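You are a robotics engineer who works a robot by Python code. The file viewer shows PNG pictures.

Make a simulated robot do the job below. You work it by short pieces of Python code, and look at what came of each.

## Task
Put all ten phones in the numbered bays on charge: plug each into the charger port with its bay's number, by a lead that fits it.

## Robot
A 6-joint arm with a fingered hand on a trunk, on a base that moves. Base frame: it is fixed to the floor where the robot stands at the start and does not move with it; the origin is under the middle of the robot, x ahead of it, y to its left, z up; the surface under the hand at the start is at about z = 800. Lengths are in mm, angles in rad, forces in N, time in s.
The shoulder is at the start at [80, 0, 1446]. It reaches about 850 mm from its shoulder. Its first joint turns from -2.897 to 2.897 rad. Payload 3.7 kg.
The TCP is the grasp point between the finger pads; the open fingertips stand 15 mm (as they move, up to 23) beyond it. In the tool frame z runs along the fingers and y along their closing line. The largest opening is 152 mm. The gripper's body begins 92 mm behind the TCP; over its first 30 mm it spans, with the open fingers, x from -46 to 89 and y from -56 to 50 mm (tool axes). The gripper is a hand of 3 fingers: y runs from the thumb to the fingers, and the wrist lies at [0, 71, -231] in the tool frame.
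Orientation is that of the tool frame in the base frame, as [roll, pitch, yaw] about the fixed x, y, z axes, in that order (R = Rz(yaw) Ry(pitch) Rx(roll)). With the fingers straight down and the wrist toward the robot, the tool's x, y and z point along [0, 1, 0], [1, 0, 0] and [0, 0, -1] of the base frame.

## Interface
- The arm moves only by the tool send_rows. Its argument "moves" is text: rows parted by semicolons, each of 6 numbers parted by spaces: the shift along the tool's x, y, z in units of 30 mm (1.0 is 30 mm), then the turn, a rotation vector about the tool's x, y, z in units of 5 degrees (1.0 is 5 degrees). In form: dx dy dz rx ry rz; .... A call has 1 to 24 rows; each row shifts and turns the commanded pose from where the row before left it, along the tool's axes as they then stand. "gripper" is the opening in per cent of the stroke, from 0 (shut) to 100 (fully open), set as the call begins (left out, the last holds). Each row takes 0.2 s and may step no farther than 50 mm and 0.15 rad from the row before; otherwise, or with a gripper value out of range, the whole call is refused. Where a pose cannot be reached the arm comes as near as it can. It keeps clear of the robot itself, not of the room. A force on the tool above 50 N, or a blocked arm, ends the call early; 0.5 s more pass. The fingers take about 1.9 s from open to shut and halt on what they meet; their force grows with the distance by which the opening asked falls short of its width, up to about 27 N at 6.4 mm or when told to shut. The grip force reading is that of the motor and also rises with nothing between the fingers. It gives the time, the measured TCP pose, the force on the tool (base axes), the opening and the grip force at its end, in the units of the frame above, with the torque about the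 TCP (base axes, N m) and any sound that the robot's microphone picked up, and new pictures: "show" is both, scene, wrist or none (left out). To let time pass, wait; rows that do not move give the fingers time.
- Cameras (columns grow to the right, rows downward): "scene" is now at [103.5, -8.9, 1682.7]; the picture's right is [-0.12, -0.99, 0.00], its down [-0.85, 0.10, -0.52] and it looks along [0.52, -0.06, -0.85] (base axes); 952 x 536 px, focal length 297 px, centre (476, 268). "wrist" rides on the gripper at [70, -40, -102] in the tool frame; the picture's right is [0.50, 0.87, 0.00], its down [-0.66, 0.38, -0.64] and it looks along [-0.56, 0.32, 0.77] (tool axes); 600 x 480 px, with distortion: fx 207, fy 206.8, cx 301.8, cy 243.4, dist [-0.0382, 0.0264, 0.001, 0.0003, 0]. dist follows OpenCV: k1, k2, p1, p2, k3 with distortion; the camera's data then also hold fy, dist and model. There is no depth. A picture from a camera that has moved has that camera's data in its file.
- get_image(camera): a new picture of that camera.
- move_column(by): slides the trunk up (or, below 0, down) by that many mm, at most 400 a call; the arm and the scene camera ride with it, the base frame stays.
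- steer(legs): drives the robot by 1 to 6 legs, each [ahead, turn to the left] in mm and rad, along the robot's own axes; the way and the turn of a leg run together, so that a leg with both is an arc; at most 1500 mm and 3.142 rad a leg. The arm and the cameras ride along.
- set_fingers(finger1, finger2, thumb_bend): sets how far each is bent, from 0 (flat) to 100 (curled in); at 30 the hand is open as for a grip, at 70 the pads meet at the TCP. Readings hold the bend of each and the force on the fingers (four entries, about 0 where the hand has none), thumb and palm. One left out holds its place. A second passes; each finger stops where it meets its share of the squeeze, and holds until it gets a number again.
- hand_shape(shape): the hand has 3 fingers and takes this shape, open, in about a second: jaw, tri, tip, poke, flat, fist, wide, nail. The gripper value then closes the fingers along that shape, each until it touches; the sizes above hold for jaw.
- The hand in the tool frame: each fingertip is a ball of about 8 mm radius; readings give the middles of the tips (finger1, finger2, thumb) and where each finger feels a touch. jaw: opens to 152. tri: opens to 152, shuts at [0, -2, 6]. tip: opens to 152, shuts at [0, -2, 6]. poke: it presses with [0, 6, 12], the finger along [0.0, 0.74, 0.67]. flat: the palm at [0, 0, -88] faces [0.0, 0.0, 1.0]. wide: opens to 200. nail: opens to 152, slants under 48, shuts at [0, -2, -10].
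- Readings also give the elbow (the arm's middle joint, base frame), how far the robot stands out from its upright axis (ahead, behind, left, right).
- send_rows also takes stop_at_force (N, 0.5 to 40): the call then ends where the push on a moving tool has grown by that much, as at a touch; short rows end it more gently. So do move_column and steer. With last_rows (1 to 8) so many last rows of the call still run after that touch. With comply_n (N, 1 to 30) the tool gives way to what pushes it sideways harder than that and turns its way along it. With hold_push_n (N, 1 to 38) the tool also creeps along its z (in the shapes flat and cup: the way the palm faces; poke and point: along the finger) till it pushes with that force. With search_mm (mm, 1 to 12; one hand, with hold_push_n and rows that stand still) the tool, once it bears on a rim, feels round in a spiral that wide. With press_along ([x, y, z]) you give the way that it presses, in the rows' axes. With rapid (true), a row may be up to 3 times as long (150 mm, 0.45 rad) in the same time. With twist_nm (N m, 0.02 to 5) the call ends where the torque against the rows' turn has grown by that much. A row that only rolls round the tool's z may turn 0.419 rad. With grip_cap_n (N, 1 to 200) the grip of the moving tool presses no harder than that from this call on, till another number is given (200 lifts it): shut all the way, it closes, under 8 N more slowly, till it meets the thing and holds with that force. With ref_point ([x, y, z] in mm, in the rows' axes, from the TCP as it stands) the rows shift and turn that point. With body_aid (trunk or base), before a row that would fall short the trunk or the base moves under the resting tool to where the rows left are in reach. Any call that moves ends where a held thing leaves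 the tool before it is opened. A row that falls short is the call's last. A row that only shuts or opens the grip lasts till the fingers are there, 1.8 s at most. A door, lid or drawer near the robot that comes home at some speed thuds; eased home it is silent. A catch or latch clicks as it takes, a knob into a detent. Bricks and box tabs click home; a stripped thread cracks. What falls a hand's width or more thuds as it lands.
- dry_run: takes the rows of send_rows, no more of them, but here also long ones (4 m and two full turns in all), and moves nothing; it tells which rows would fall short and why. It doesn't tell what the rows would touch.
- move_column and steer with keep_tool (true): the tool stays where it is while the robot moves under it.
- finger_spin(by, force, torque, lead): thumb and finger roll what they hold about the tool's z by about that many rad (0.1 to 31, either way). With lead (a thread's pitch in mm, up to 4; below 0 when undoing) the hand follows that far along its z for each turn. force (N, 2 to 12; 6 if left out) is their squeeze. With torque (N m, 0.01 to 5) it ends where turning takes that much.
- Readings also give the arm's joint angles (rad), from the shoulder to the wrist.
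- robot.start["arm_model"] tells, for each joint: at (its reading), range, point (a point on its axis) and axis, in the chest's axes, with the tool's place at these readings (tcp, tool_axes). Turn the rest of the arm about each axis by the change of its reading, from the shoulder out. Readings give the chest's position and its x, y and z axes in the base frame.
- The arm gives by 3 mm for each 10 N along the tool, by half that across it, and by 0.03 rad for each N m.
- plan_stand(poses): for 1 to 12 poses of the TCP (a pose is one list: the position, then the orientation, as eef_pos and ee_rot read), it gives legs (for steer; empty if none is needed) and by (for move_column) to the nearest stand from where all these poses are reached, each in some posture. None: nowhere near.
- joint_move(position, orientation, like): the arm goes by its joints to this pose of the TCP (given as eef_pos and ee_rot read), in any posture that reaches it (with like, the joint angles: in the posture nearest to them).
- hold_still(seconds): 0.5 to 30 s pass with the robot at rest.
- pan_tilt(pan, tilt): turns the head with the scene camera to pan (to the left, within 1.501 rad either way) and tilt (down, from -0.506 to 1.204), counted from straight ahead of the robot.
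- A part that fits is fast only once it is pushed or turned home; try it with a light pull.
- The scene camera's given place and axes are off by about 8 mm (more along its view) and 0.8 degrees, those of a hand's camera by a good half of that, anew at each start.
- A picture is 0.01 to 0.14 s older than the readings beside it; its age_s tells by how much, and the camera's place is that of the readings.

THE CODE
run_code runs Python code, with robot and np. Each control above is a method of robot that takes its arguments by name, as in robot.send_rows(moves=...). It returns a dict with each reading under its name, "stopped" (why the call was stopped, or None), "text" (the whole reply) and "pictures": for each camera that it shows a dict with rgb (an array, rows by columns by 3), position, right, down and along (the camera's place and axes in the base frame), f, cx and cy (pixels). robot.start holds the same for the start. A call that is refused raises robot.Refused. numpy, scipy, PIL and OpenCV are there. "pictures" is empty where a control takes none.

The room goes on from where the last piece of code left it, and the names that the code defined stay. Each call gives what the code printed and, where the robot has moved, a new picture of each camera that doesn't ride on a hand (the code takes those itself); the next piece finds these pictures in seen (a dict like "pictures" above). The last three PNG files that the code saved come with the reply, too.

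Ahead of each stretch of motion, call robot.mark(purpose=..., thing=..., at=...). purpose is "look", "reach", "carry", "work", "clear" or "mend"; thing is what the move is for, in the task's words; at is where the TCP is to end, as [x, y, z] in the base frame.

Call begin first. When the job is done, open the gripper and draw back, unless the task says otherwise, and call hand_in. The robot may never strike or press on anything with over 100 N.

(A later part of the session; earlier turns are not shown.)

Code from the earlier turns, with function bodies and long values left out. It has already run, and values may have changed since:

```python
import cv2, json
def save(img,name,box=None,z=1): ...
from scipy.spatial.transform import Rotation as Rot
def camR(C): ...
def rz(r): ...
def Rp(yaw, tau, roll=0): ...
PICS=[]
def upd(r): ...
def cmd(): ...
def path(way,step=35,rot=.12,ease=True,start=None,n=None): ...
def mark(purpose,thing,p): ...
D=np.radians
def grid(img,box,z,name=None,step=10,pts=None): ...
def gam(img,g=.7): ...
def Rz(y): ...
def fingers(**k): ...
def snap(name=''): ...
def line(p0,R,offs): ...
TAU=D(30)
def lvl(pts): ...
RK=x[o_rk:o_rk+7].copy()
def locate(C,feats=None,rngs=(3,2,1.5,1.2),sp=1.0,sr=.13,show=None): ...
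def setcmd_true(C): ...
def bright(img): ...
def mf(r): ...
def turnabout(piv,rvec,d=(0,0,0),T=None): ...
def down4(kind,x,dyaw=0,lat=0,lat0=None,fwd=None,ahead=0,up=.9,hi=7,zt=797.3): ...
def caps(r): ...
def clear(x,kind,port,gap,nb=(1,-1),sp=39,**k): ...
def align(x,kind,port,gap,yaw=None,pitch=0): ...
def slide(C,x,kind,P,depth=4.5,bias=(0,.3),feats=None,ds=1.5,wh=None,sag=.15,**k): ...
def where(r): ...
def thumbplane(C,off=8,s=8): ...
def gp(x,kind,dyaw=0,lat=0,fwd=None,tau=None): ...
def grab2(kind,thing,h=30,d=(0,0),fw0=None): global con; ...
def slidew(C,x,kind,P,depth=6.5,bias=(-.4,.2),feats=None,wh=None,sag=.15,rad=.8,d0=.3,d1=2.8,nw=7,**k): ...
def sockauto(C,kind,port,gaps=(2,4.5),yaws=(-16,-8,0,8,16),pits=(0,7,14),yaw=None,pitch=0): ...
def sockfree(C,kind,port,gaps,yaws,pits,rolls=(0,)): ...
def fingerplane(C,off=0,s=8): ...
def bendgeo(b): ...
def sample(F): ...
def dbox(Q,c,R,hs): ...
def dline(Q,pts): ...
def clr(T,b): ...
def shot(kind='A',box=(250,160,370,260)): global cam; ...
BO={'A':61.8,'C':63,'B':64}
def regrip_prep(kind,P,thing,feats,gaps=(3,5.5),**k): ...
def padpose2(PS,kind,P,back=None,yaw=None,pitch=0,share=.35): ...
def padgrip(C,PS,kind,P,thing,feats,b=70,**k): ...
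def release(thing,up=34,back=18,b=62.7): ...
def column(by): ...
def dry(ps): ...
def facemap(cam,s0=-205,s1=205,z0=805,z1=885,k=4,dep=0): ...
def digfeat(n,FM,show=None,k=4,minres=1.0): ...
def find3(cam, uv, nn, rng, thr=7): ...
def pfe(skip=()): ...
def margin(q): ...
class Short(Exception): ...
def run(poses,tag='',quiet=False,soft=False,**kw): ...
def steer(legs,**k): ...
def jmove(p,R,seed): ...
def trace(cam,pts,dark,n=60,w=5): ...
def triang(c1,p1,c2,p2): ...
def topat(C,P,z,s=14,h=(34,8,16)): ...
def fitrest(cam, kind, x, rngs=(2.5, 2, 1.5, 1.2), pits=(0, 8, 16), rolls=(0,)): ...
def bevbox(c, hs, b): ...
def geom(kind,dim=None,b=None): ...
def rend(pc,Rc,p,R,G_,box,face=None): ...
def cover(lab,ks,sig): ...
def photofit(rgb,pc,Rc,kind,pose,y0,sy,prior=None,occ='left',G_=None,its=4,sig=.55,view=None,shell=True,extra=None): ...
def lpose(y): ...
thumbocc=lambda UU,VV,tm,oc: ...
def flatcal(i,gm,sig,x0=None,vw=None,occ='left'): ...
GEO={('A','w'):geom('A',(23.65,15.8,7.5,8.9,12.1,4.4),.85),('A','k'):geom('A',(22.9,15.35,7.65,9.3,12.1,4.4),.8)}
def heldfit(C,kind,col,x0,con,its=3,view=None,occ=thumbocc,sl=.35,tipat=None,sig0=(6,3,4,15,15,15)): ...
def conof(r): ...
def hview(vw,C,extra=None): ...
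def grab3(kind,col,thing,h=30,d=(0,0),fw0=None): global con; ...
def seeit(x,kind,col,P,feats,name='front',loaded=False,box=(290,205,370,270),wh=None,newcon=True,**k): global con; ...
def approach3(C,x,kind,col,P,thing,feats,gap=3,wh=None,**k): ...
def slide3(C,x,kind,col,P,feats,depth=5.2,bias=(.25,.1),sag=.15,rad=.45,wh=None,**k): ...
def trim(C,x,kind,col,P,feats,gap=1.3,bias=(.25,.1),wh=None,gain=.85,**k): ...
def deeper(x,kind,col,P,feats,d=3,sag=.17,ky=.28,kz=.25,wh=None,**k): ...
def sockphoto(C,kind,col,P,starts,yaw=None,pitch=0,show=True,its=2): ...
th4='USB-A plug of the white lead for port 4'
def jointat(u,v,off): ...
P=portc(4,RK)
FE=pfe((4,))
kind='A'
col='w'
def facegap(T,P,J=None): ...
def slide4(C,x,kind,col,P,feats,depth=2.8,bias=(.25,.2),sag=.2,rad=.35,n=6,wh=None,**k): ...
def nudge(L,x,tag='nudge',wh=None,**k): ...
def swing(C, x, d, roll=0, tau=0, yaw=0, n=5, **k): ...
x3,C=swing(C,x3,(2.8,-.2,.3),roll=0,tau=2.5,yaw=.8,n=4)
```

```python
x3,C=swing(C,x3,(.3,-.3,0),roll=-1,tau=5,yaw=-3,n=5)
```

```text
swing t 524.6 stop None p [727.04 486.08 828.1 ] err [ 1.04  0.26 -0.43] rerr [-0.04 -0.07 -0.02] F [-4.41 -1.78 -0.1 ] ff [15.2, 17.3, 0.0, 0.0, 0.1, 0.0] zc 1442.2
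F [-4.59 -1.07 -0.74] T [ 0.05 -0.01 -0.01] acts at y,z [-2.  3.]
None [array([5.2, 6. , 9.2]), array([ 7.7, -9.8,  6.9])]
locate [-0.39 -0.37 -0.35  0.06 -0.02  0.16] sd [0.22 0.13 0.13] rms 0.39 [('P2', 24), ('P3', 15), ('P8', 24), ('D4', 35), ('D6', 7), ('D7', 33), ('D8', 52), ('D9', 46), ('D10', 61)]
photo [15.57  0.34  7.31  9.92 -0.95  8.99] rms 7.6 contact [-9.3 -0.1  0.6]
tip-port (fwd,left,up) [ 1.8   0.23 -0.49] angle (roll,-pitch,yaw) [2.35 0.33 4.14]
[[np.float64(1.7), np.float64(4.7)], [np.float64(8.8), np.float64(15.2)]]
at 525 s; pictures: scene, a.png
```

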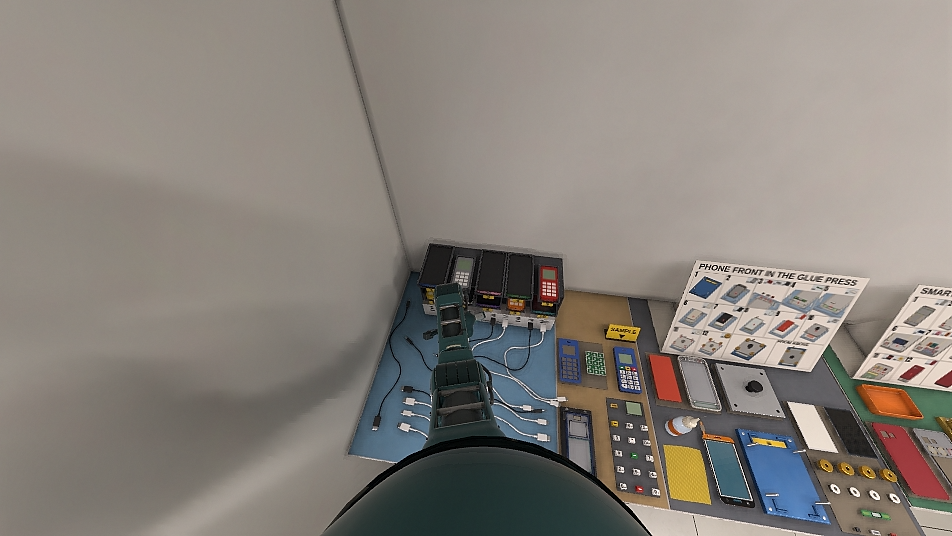

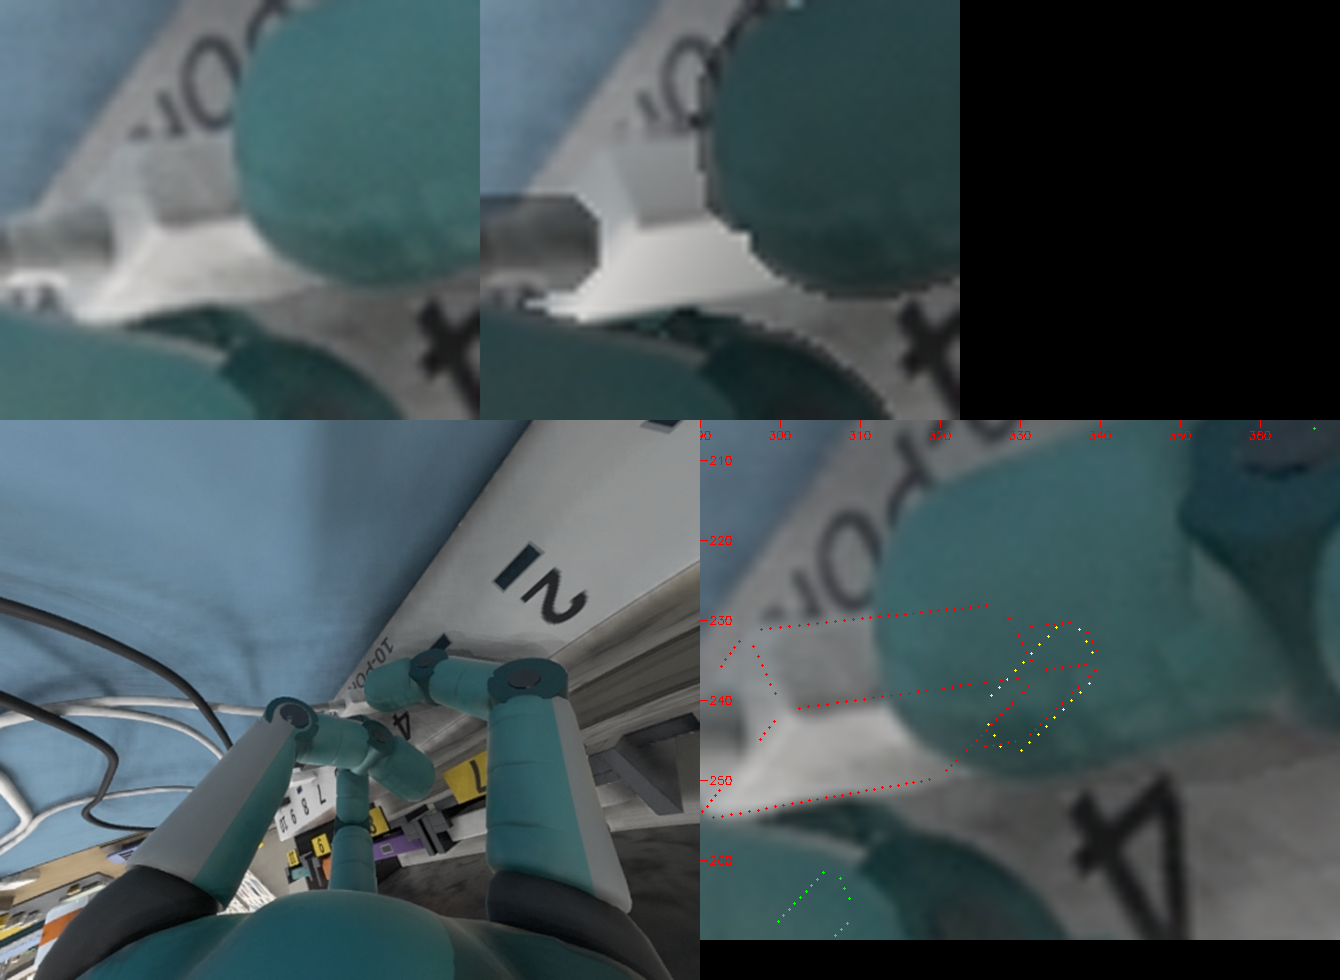

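```python
idx=[i for i,c in enumerate(PICS) if c['name']=='hover']; print(idx,[PICS[i]['r']['t'] for i in idx])
tiles=[]
for i in idx[-24:]:
    im=cv2.resize(gam(PICS[i]['rgb'],.8)[170:250,250:350],None,fx=2.6,fy=2.6,interpolation=cv2.INTER_CUBIC); cv2.putText(im,'%d t%d'%(i,PICS[i]['r']['t']),(3,14),0,.5,(255,0,0),1); tiles.append(im)
while len(tiles)%6: tiles.append(tiles[0]*0)
save(np.vstack([np.hstack(tiles[k:k+6]) for k in range(0,len(tiles),6)]),'a.png')
c=[c for c in PICS if c['name']=='dragged'][-1]; save(grid(bright(c['rgb']),(490,0,600,100),9),'b.png')
```

```text
[33, 38, 39, 41, 60, 73, 77, 78, 95, 96, 114, 115, 116, 129, 130, 158, 175, 197, 206] [116.0, 127.4, 131.8, 131.8, 164.9, 197.1, 208.2, 208.2, 240.5, 240.5, 279.1, 279.1, 280.6, 312.4, 318.4, 386.9, 423.6, 480.7, 500.7]
at 525 s; pictures: a.png, b.png
```

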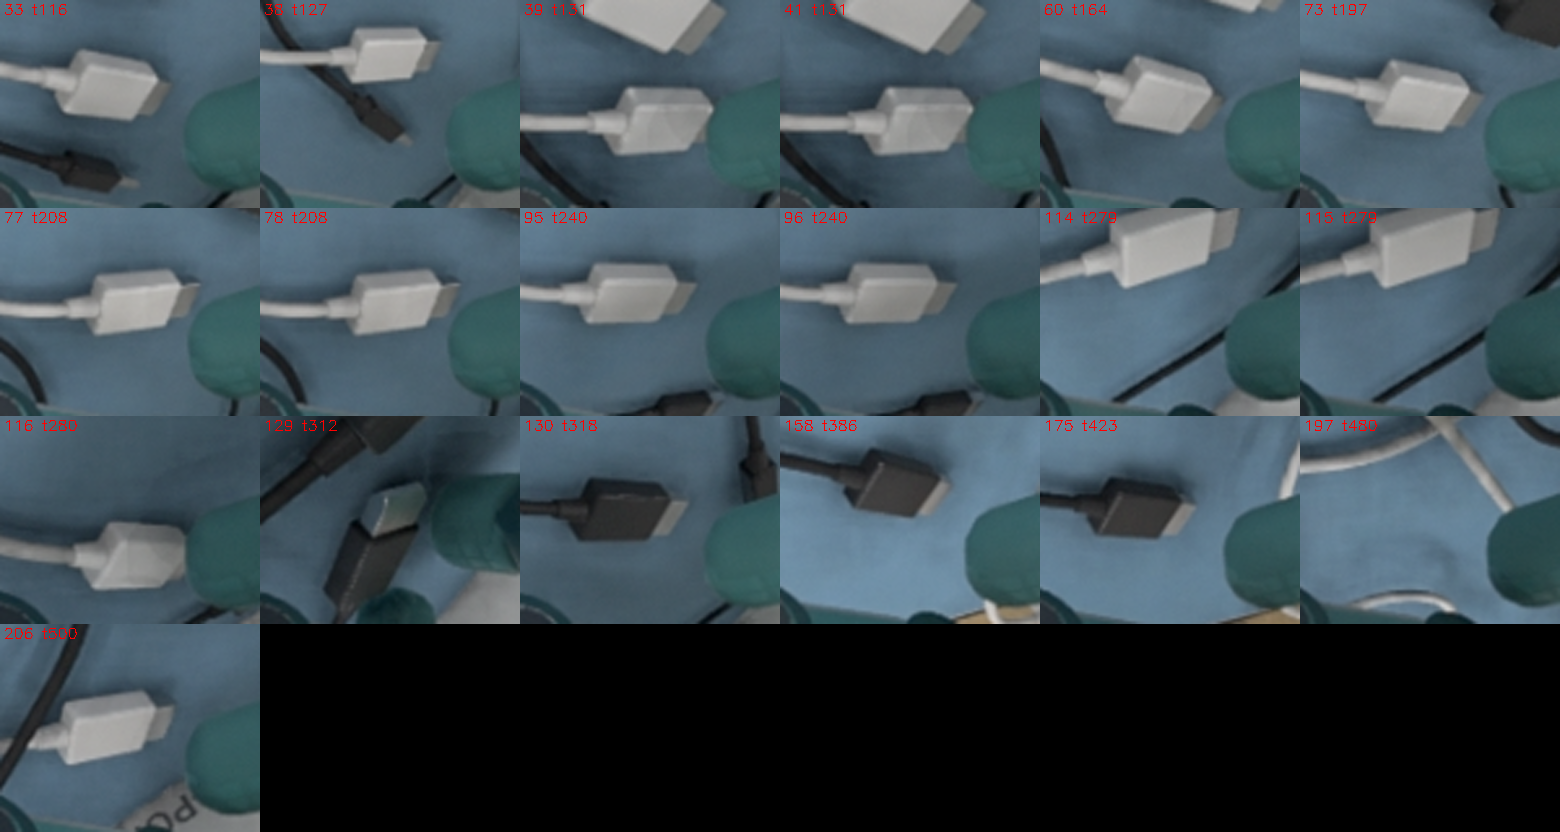

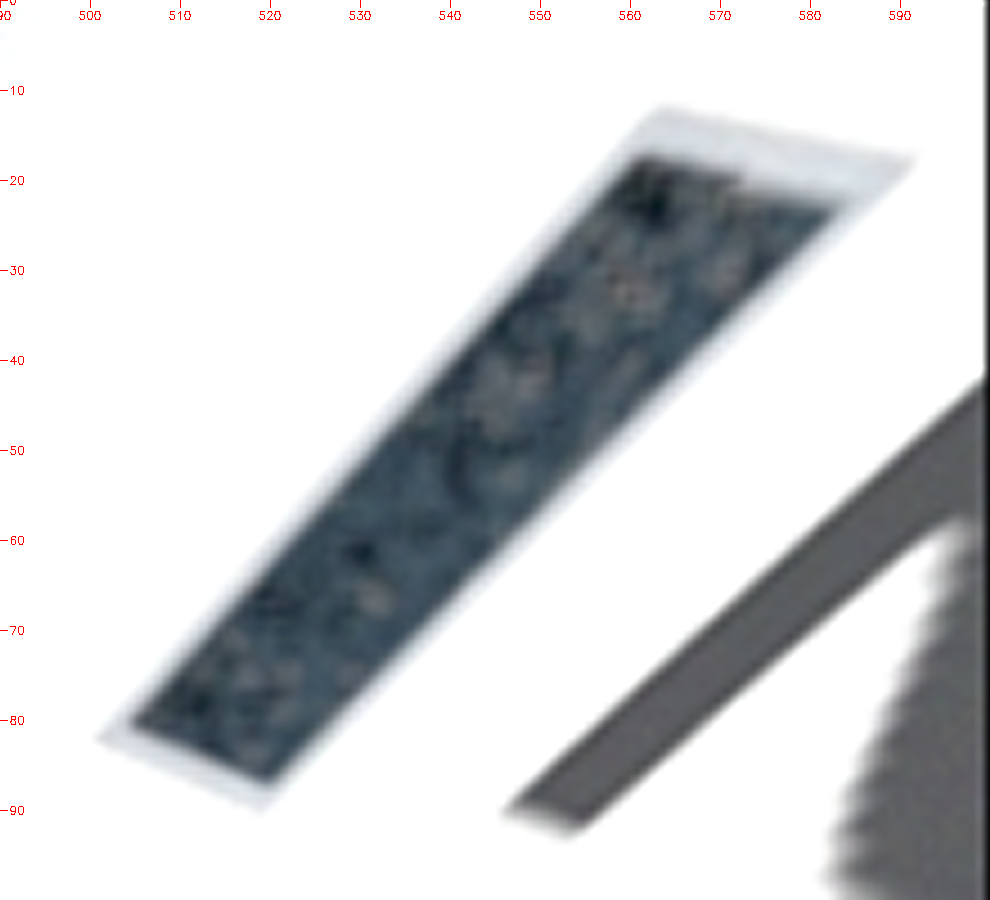

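```python
x3,C=swing(C,x3,(3,0.1,.55),roll=0,tau=0,yaw=2.5,n=4)
```

```text
swing t 526.0 stop None p [727.69 486.59 829.8 ] err [-1.61  0.42  1.36] rerr [-0.27  0.26 -0.22] F [-7.27 -1.71 -1.3 ] ff [15.4, 17.7, 0.1, 0.1, 0.1, 0.1] zc 1442.2
F [-6.17 -1.89 -0.22] T [ 0.01 -0.04 -0.04] acts at y,z [-6.  7.]
None [array([4.6, 6. , 9.2]), array([  7.8, -10.4,   7.1])]
locate [-0.32 -0.98 -0.51  0.12 -0.02 -0.  ] sd [0.18 0.13 0.11] rms 0.37 [('P2', 24), ('P3', 15), ('P8', 20), ('D4', 31), ('D6', 30), ('D7', 33), ('D8', 54), ('D9', 51), ('D10', 39)]
photo [15.06 -0.12  7.39  9.52 -1.87 10.31] rms 8.3 contact [-9.1 -0.2  0.5]
tip-port (fwd,left,up) [2.01 0.16 0.37] angle (roll,-pitch,yaw) [3.53 1.62 5.89]
[[np.float64(2.4), np.float64(6.0)], [np.float64(6.6), np.float64(12.3)]]
at 526 s; pictures: scene, a.png
```

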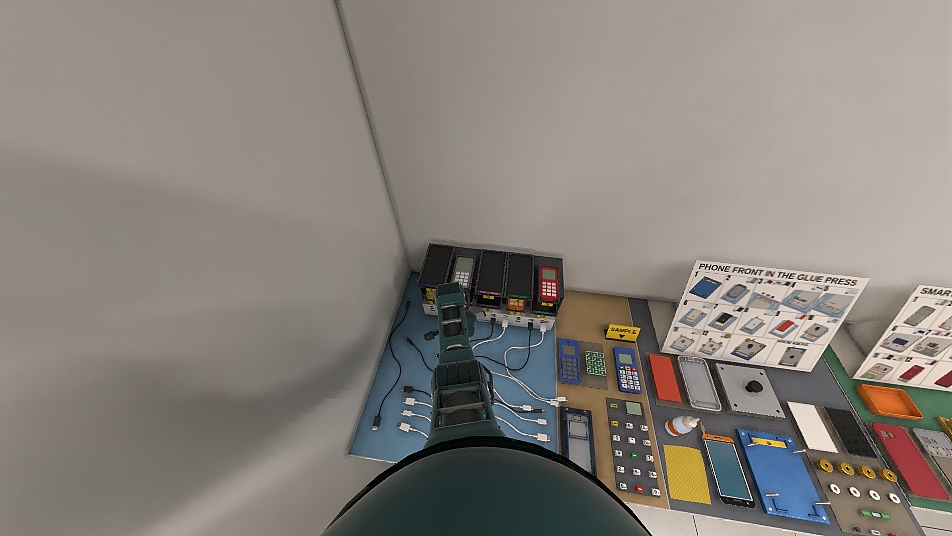

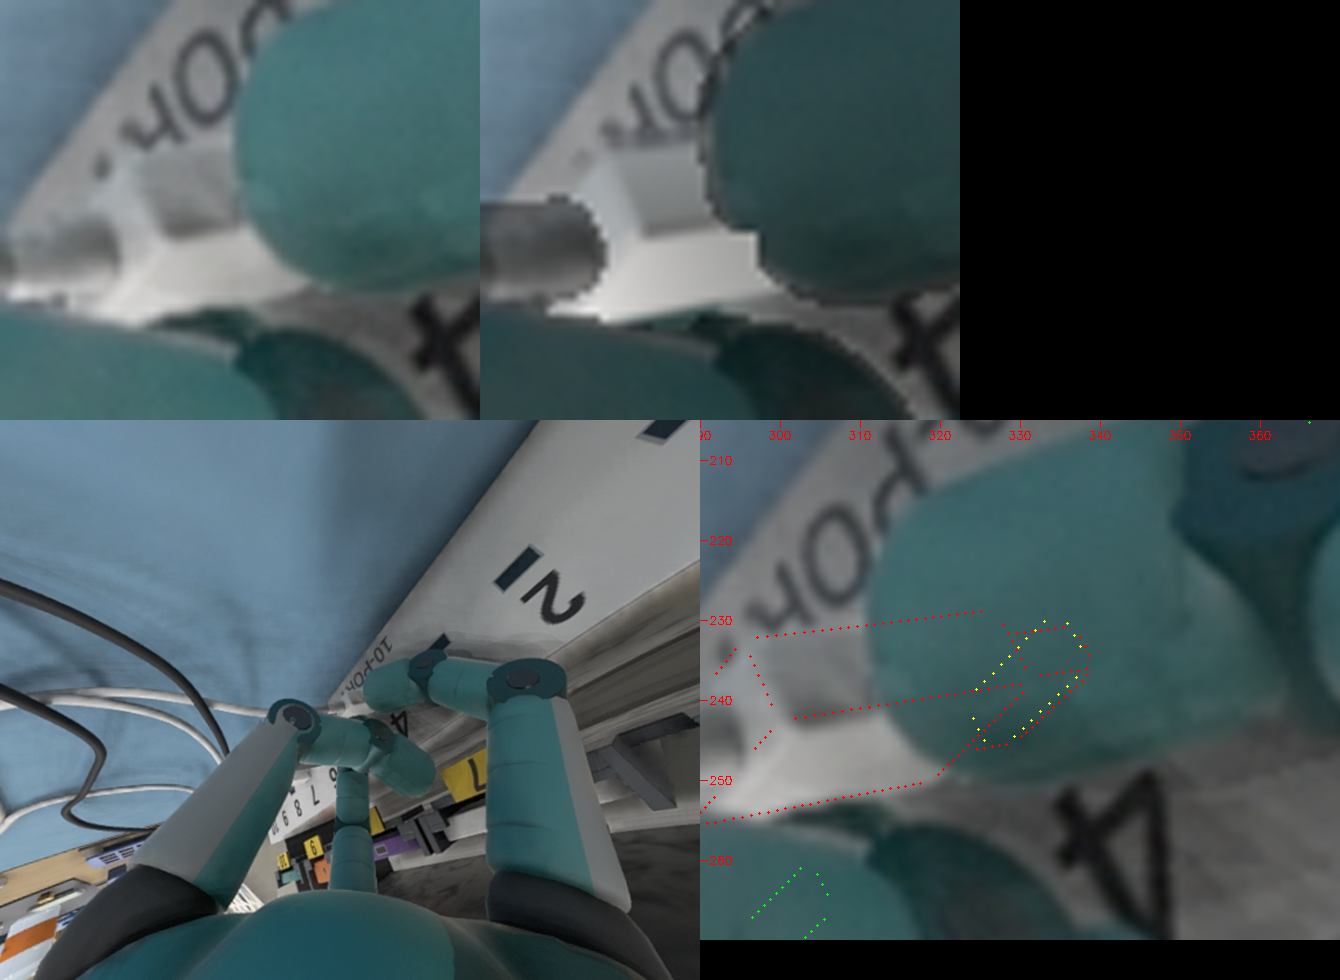

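```python
x3,C=swing(C,x3,(-1.5,-1.5,-.6),roll=-3,tau=0,yaw=0,n=4)
```

```text
swing t 527.3 stop None p [727.1  484.52 829.1 ] err [1.53 0.65 0.87] rerr [ 0.07 -0.12  0.24] F [-6.74 -1.36 -0.9 ] ff [16.8, 18.0, 0.0, 0.1, 0.0, 0.1] zc 1442.7
F [-6.38 -0.33 -1.19] T [-0.02 -0.05 -0.01] acts at y,z [-2.  7.]
None [array([3.7, 5.6, 9. ]), array([  6.1, -10.6,   7.4])]
locate [ 0.08 -0.17 -0.57  0.07 -0.    0.11] sd [0.19 0.12 0.12] rms 0.26 [('P2', 24), ('P3', 15), ('D4', 28), ('D6', 35), ('D7', 33), ('D8', 54), ('D9', 26)]
photo [13.94 -0.19  8.35 10.5  -0.09 15.95] rms 9.1 contact [-9.2 -0.1 -0.1]
tip-port (fwd,left,up) [ 1.74 -0.39  1.4 ] angle (roll,-pitch,yaw) [6.32 0.42 7.5 ]
[[np.float64(1.8), np.float64(5.6)], [np.float64(5.6), np.float64(11.2)]]
at 527 s; pictures: scene, a.png
```

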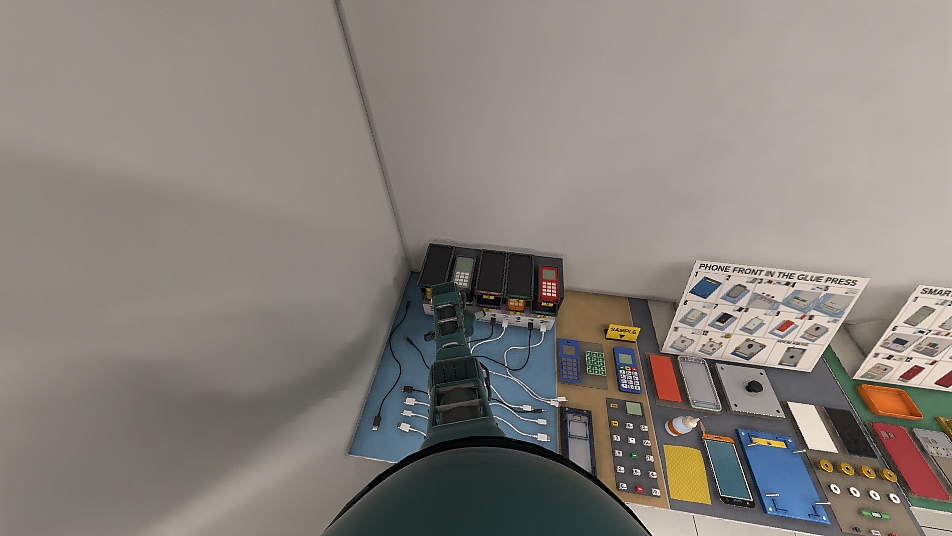

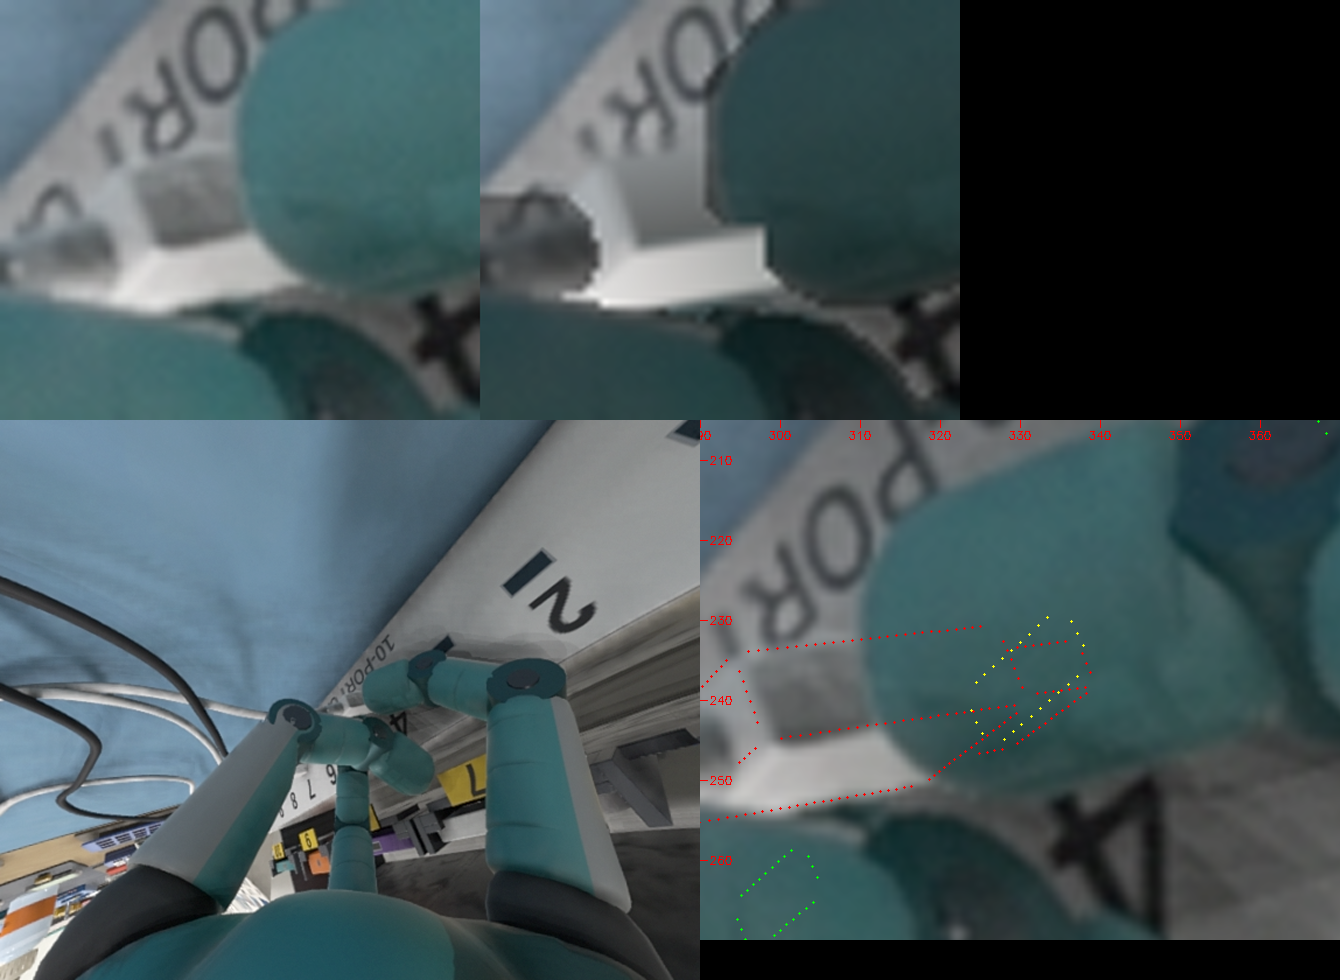

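```python
ins=[c for c in PICS[-9:] if c['name']=='in']
tiles=[]
for c in ins[-5:]:
    cam=c['cam']; Rw=Rz(RK[4])
    def pose(y):
        R=Rw@Rot.from_euler('ZYX',[y[1],-y[2],y[5]],degrees=True).as_matrix(); return P+Rw@[0,y[3],y[4]]-R[:,0]*y[0],R
    for sg in (.15,2):
        y0=np.array([7,5,0,0,0,2.]); vw=[]
        y,sd,rms=photofit(c['rgb'],cam['position'],camR(cam),'A',pose,y0,np.array([.15,.6,.6,.1,.1,.8]),prior=lambda z:np.r_[(z[:3]-y0[:3])/[4,10,10],z[3]/sg,z[4]/sg,z[5]/10],G_=GEO['A','w'],its=3,shell=False,view=vw,occ=thumbocc)
        print(c['r']['t'],sg,y.round(1),round(rms,1))
    tiles.append(grid(bright(c['rgb']),(280,215,350,265),7))
save(np.vstack([np.hstack(tiles[:3]),np.hstack(tiles[3:]+[tiles[0]*0])]),'a.png')
```

```text
521.8 0.15 [ 6.5  4.9  2.7 -0.   0.1  1.9] 8.1
521.8 2 [7.8 5.  2.1 1.8 1.2 2.5] 7.9
523.1 0.15 [ 7.   4.7 -0.7  0.1  0.   2.1] 8.3
523.1 2 [ 8.4  5.4 -0.2  2.2  1.4  3.3] 8.0
524.6 0.15 [ 7.5  3.1 -0.2  0.2 -0.2  2.8] 7.5
524.6 2 [ 7.8  4.6 -0.2  1.5  0.2  2.8] 7.6
526.0 0.15 [ 7.3  5.1 -2.4 -0.1  0.2  3.3] 8.2
526.0 2 [ 8.7  6.3 -1.6  2.4  1.5  3.9] 8.2
527.3 0.15 [  8.8   1.7  -2.2   0.    0.1 -10.9] 14.1
527.3 2 [ 9.   4.  -0.6  1.5  1.1 -8.4] 14.1
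at 527 s; pictures: a.png
```

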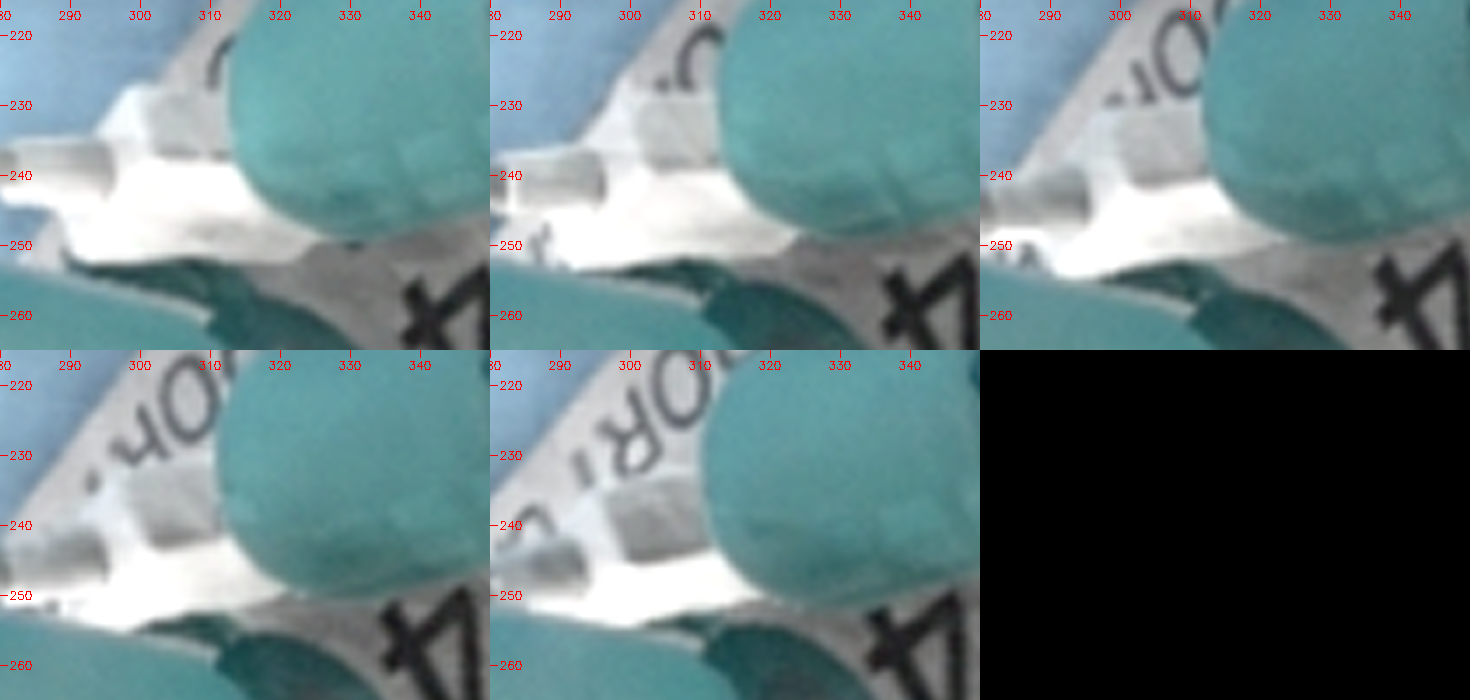

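```python
setcmd_true(C); p,R=cmd()
r=run(line(p,R,[(-2,0,-.3),(-4,0,-.6),(-4.8,0,-.7),(-4.8,0,-.7),(-4.8,0,-.7)]),'unload'); where(r)
x3,C=seeit(x3,kind,col,P,FE,'in',True,newcon=False)
```

```text
unload t 528.6 stop None p [728.38 484.54 828.1 ] err [5.2  0.19 0.04] rerr [-0.03 -0.32 -0.04] F [ 1.68 -0.28  0.9 ] ff [12.2, 13.7, 0.0, 0.0, 0.0, 0.0] zc 1441.8
F [ 1.06 -0.72  0.1 ] T [-0.01  0.01  0.01] acts at y,z [10. -6.]
locate [-0.29 -0.38  0.04  0.04 -0.    0.05] sd [0.18 0.13 0.11] rms 0.31 [('P2', 24), ('P3', 17), ('D4', 28), ('D6', 37), ('D7', 33), ('D8', 54), ('D9', 36), ('D10', 6)]
photo [15.07 -0.03  7.99 10.41  1.8  13.21] rms 7.6 contact [-8.7 -0.2  0.6]
tip-port (fwd,left,up) [2.23 0.14 0.57] angle (roll,-pitch,yaw) [ 3.7  -1.9   7.79]
at 529 s; pictures: scene, a.png
```

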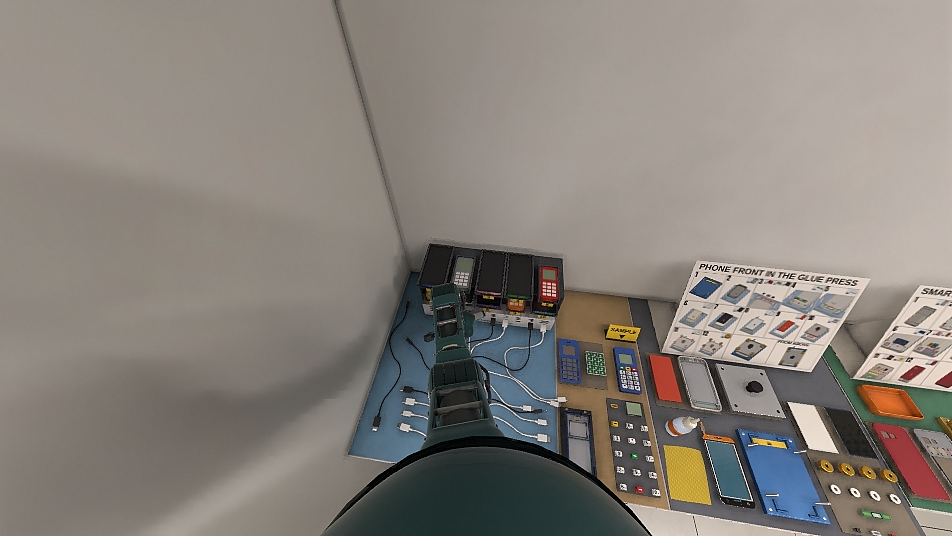

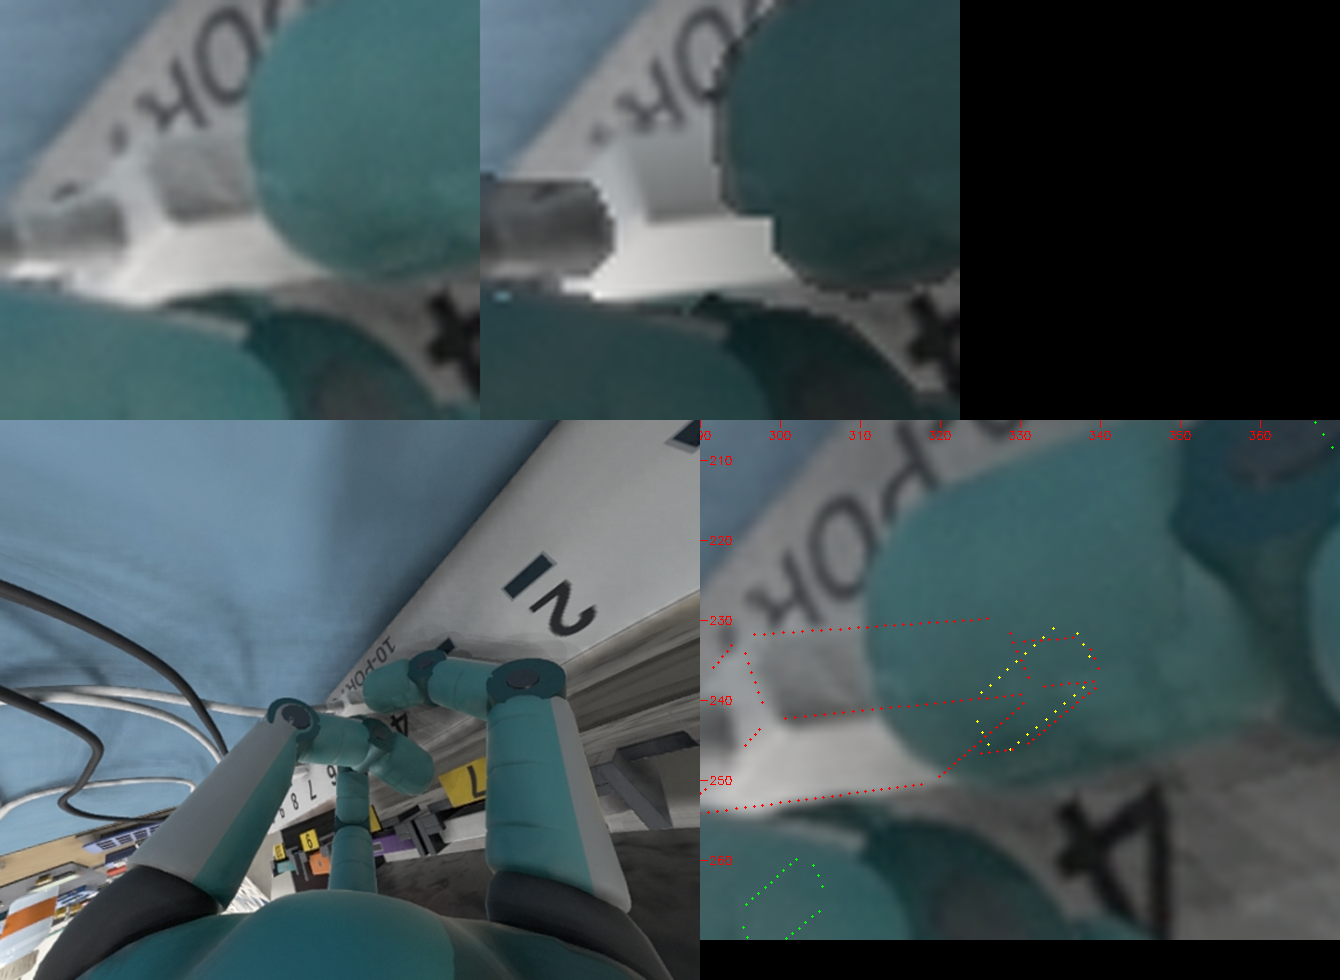

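```python
print(facegap(C['T'],P))
yw=-6.5
x3,C=swing(C,x3,(1.3,17*np.sin(D(-yw)),0),roll=2,tau=7,yaw=yw,n=6)
```

```text
[[np.float64(2.5), np.float64(6.4)], [np.float64(6.3), np.float64(12.2)]]
swing t 530.2 stop None p [728.2  487.58 826.8 ] err [-1.8  -0.09 -0.44] rerr [-0.01  0.25 -0.17] F [-0.07 -0.58 -2.1 ] ff [13.1, 16.2, 0.0, 0.1, 0.0, 0.1] zc 1441.8
F [ 0.62 -0.26 -1.49] T [-0.05  0.04  0.04] acts at y,z [ 40. -37.]
None [array([4.5, 5.8, 8.8]), array([  6.7, -11.9,   7.1])]
locate [ 0.05 -0.55  0.53  0.17 -0.01  0.13] sd [0.23 0.13 0.11] rms 0.57 [('P2', 24), ('P3', 16), ('P8', 22), ('D4', 32), ('D7', 33), ('D8', 47), ('D9', 43), ('D10', 56)]
photo [16.46  1.    9.62 18.99  9.35 15.15] rms 9.6 contact [-11.6   0.    0.2]
tip-port (fwd,left,up) [3.02 1.98 4.94] angle (roll,-pitch,yaw) [  7.18 -14.73  11.43]
[[np.float64(-0.3), np.float64(4.4)], [np.float64(12.8), np.float64(23.7)]]
at 530 s; pictures: scene, a.png
```

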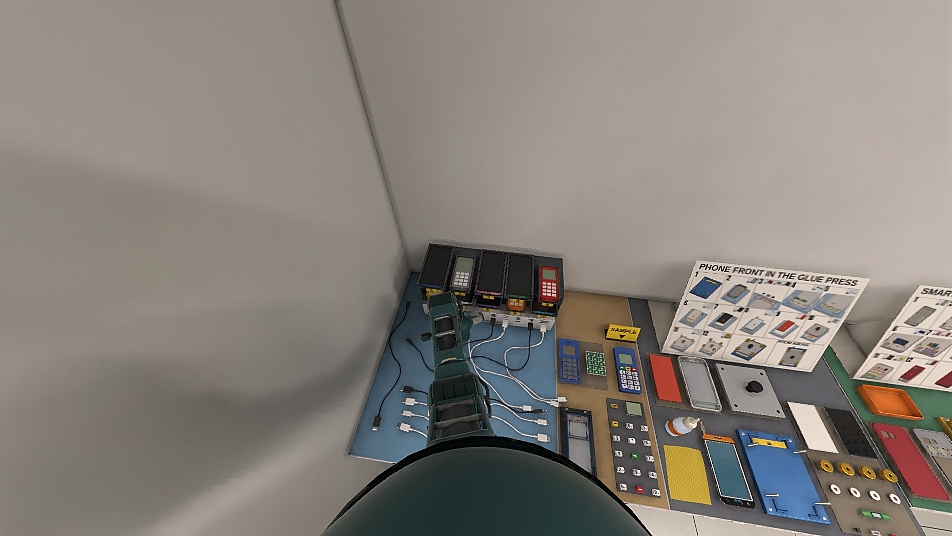

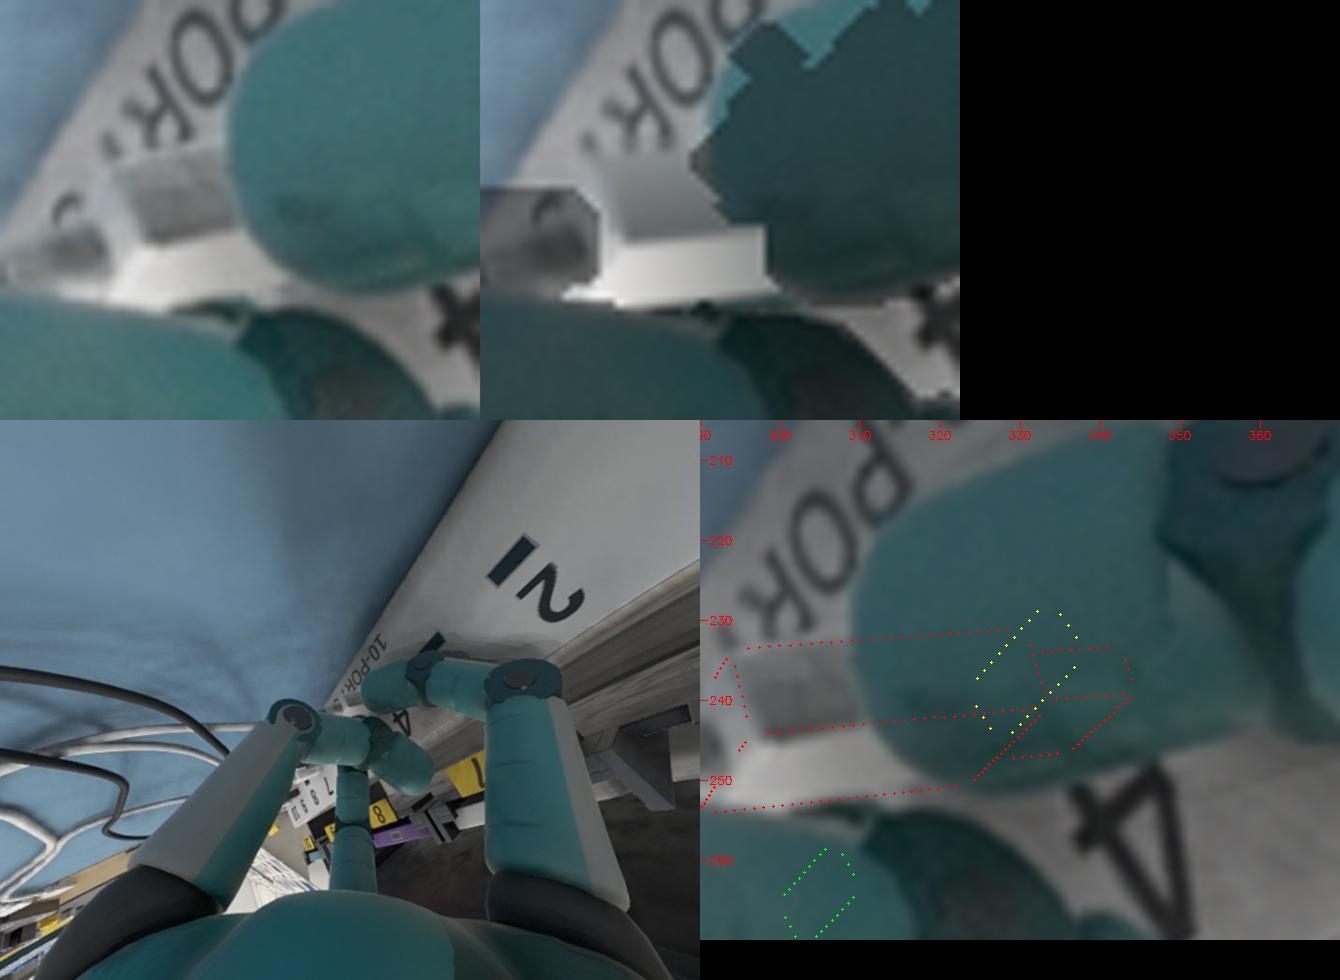

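```python
setcmd_true(C); p,R=cmd(); mark('clear',th4,p+[-15,0,29])
Rn=Rp(RK[4],TAU); f=np.array([1.,0,0])
ps=[(p+[0,-.3,-.3],R),(p+[-.4,-.5,.6],R),(p+[-5,-1,7],R)]; ps+=path([(p+[-14,-1,30],Rn)],start=ps[-1],n=4)
run(ps,'let go',gripper=17,grip_cap_n=200)
b=BO[kind]; r=fingers(finger1=b,finger2=b,thumb_bend=100)
if max(r['bend'][:2])>b+1.7: r=upd(robot.hold_still(seconds=.6)); print(r['bend'],rz(r))
C=snap('hang'); locate(C,FE); y,PS=sockauto(C,kind,P,gaps=(4,6.5),yaws=(-3,4,10),pits=(1,6,12))
```

```text
let go t 532.1 stop None p [712.35 486.69 858.  ] err [-2.07  0.44  1.14] rerr [ 0.46 -0.23  0.27] F [ 0.47 -0.87 -0.5 ] ff [0.0, 0.1, 0.0, 0.1, 0.0, 0.0] zc 1442.1
fingers None [66.0, 66.0, 100.0] [(19.6, 2.0), (19.3, 1.9), (-28.4, -39.0)] [0.1, 0.0, 0.0, 0.1, 0.0, 0.1]
[62.0, 62.0, 99.0] [(23.5, 6.5), (24.0, 6.0), (-28.0, -39.8)]
locate [-0.48 -0.33  0.7   0.1  -0.05 -0.05] sd [0.15 0.11 0.14] rms 0.38 [('P1', 19), ('P2', 24), ('P3', 24), ('P5', 6), ('P8', 24), ('D3', 25), ('D4', 22), ('D7', 33), ('D8', 54), ('D9', 50), ('D10', 71)]
[(np.float64(93.9), [6.0, 12.1, 6.9, 0.2, -0.1, 0.4]), (np.float64(93.8), [6.3, 10.1, 5.0, 0.1, -0.0, 0.7]), (np.float64(93.8), [6.5, 9.5, 4.3, 0.1, -0.0, 0.8])]
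at 534 s; pictures: scene, a.png
```

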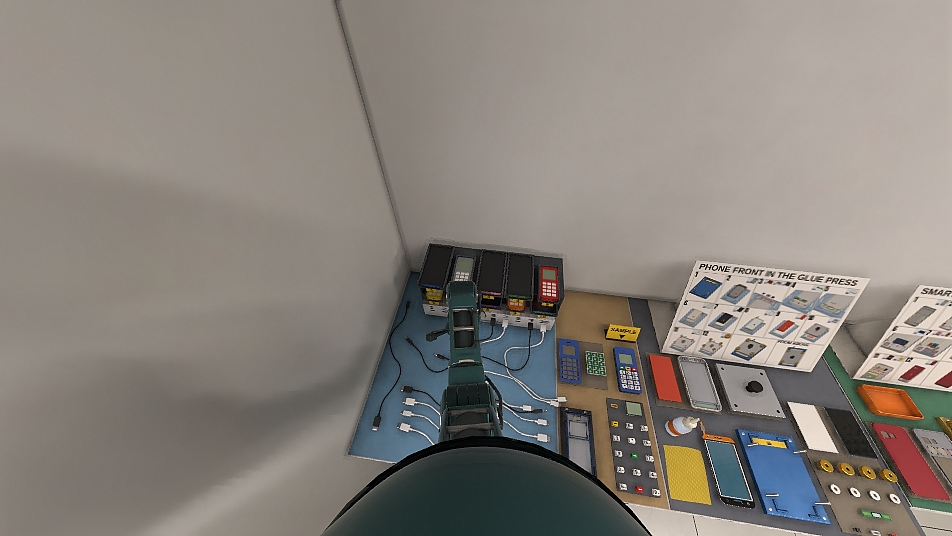

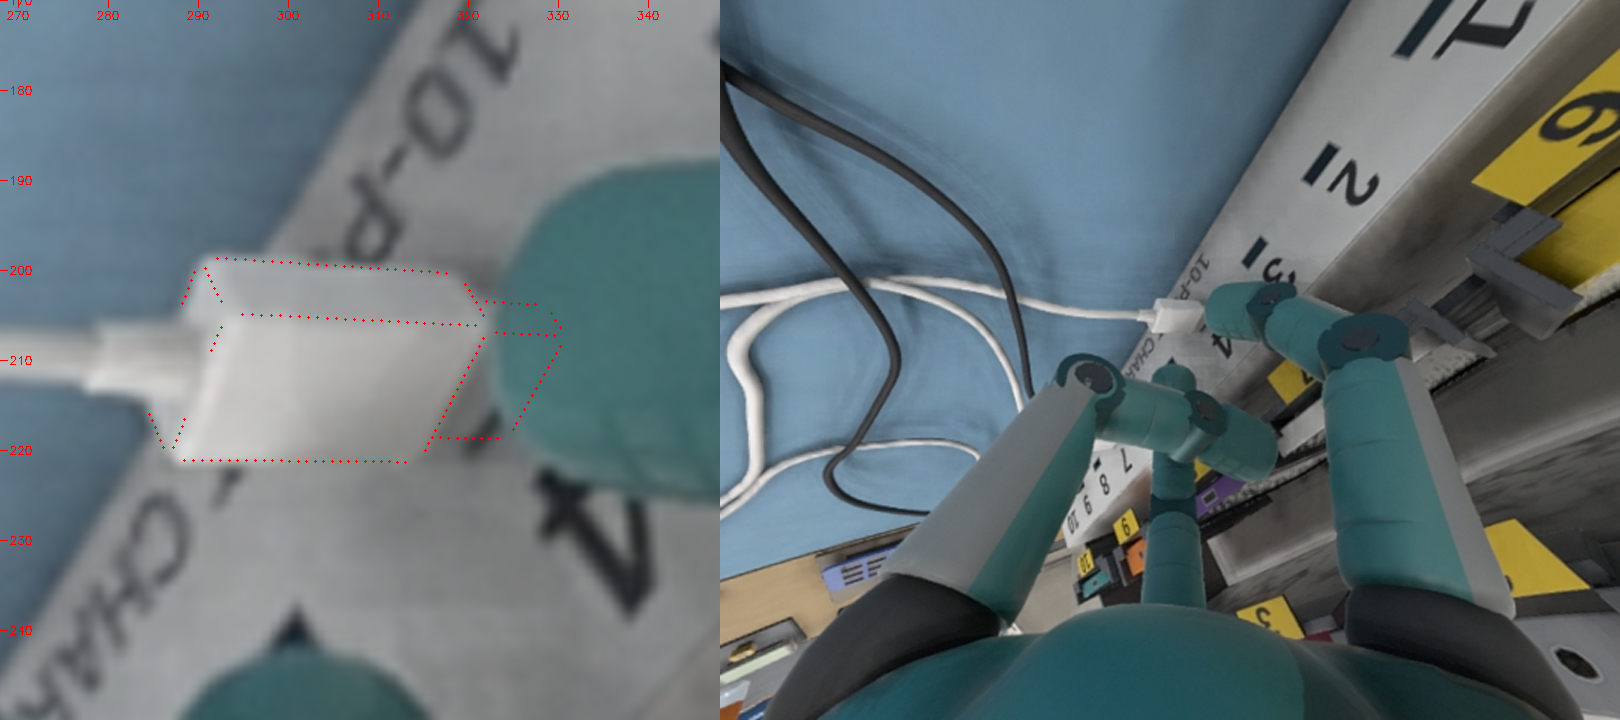

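```python
y,PS=sockphoto(C,kind,col,P,[y,[6.4,9,4,0,0,0]],show=False)
padpose2.__defaults__=(None,None,0,.65)
C,o=padgrip(C,PS,kind,P,th4,FE); save(gam(C['rgb'],.8),'a.png',z=2)
```

```text
photo: gap,yaw,pitch,dy,dz,roll [(4.8, [7.1, 9.2, 4.3, 0.3, 0.4, -0.7]), (4.8, [6.8, 9.7, 5.2, 0.2, 0.4, -1.0])]
to pads t 535.0 stop None p [718.59 484.14 835.1 ] err [ 2.62 -0.27 -1.79] rerr [-0.29  0.06 -0.01] F [-0.3  0.1 -0.3] ff [0.0, 0.0, 0.0, 0.0, 0.0, 0.1] zc 1442.1
locate [ 0.02 -0.1  -0.68 -0.02 -0.03  0.04] sd [0.14 0.1  0.11] rms 0.32 [('P1', 13), ('P2', 24), ('P3', 16), ('P8', 24), ('D3', 6), ('D4', 37), ('D7', 33), ('D8', 54), ('D9', 51), ('D10', 71)]
landing [ 1.74 -0.55 -1.24] [0.0, 0.0]
fingers None [64.0, 64.0, 99.0] [(15.8, 11.0), (16.7, 11.2), (-28.0, -39.8)] [8.0, 7.5, 0.0, 0.0, 0.0, 0.1]
[array([13.5,  7.2, -5.6]), array([12.2, -7.1, -6.2])] [-0.74 -0.01  0.07]
locate [ 0.2  -0.18 -0.79  0.02 -0.01  0.09] sd [0.14 0.09 0.11] rms 0.29 [('P1', 15), ('P2', 24), ('P3', 24), ('P8', 24), ('D3', 37), ('D4', 31), ('D7', 33), ('D8', 54), ('D9', 52), ('D10', 67)]
grip [-19.9   -2.52  -6.06]
at 536 s; pictures: scene, a.png
```

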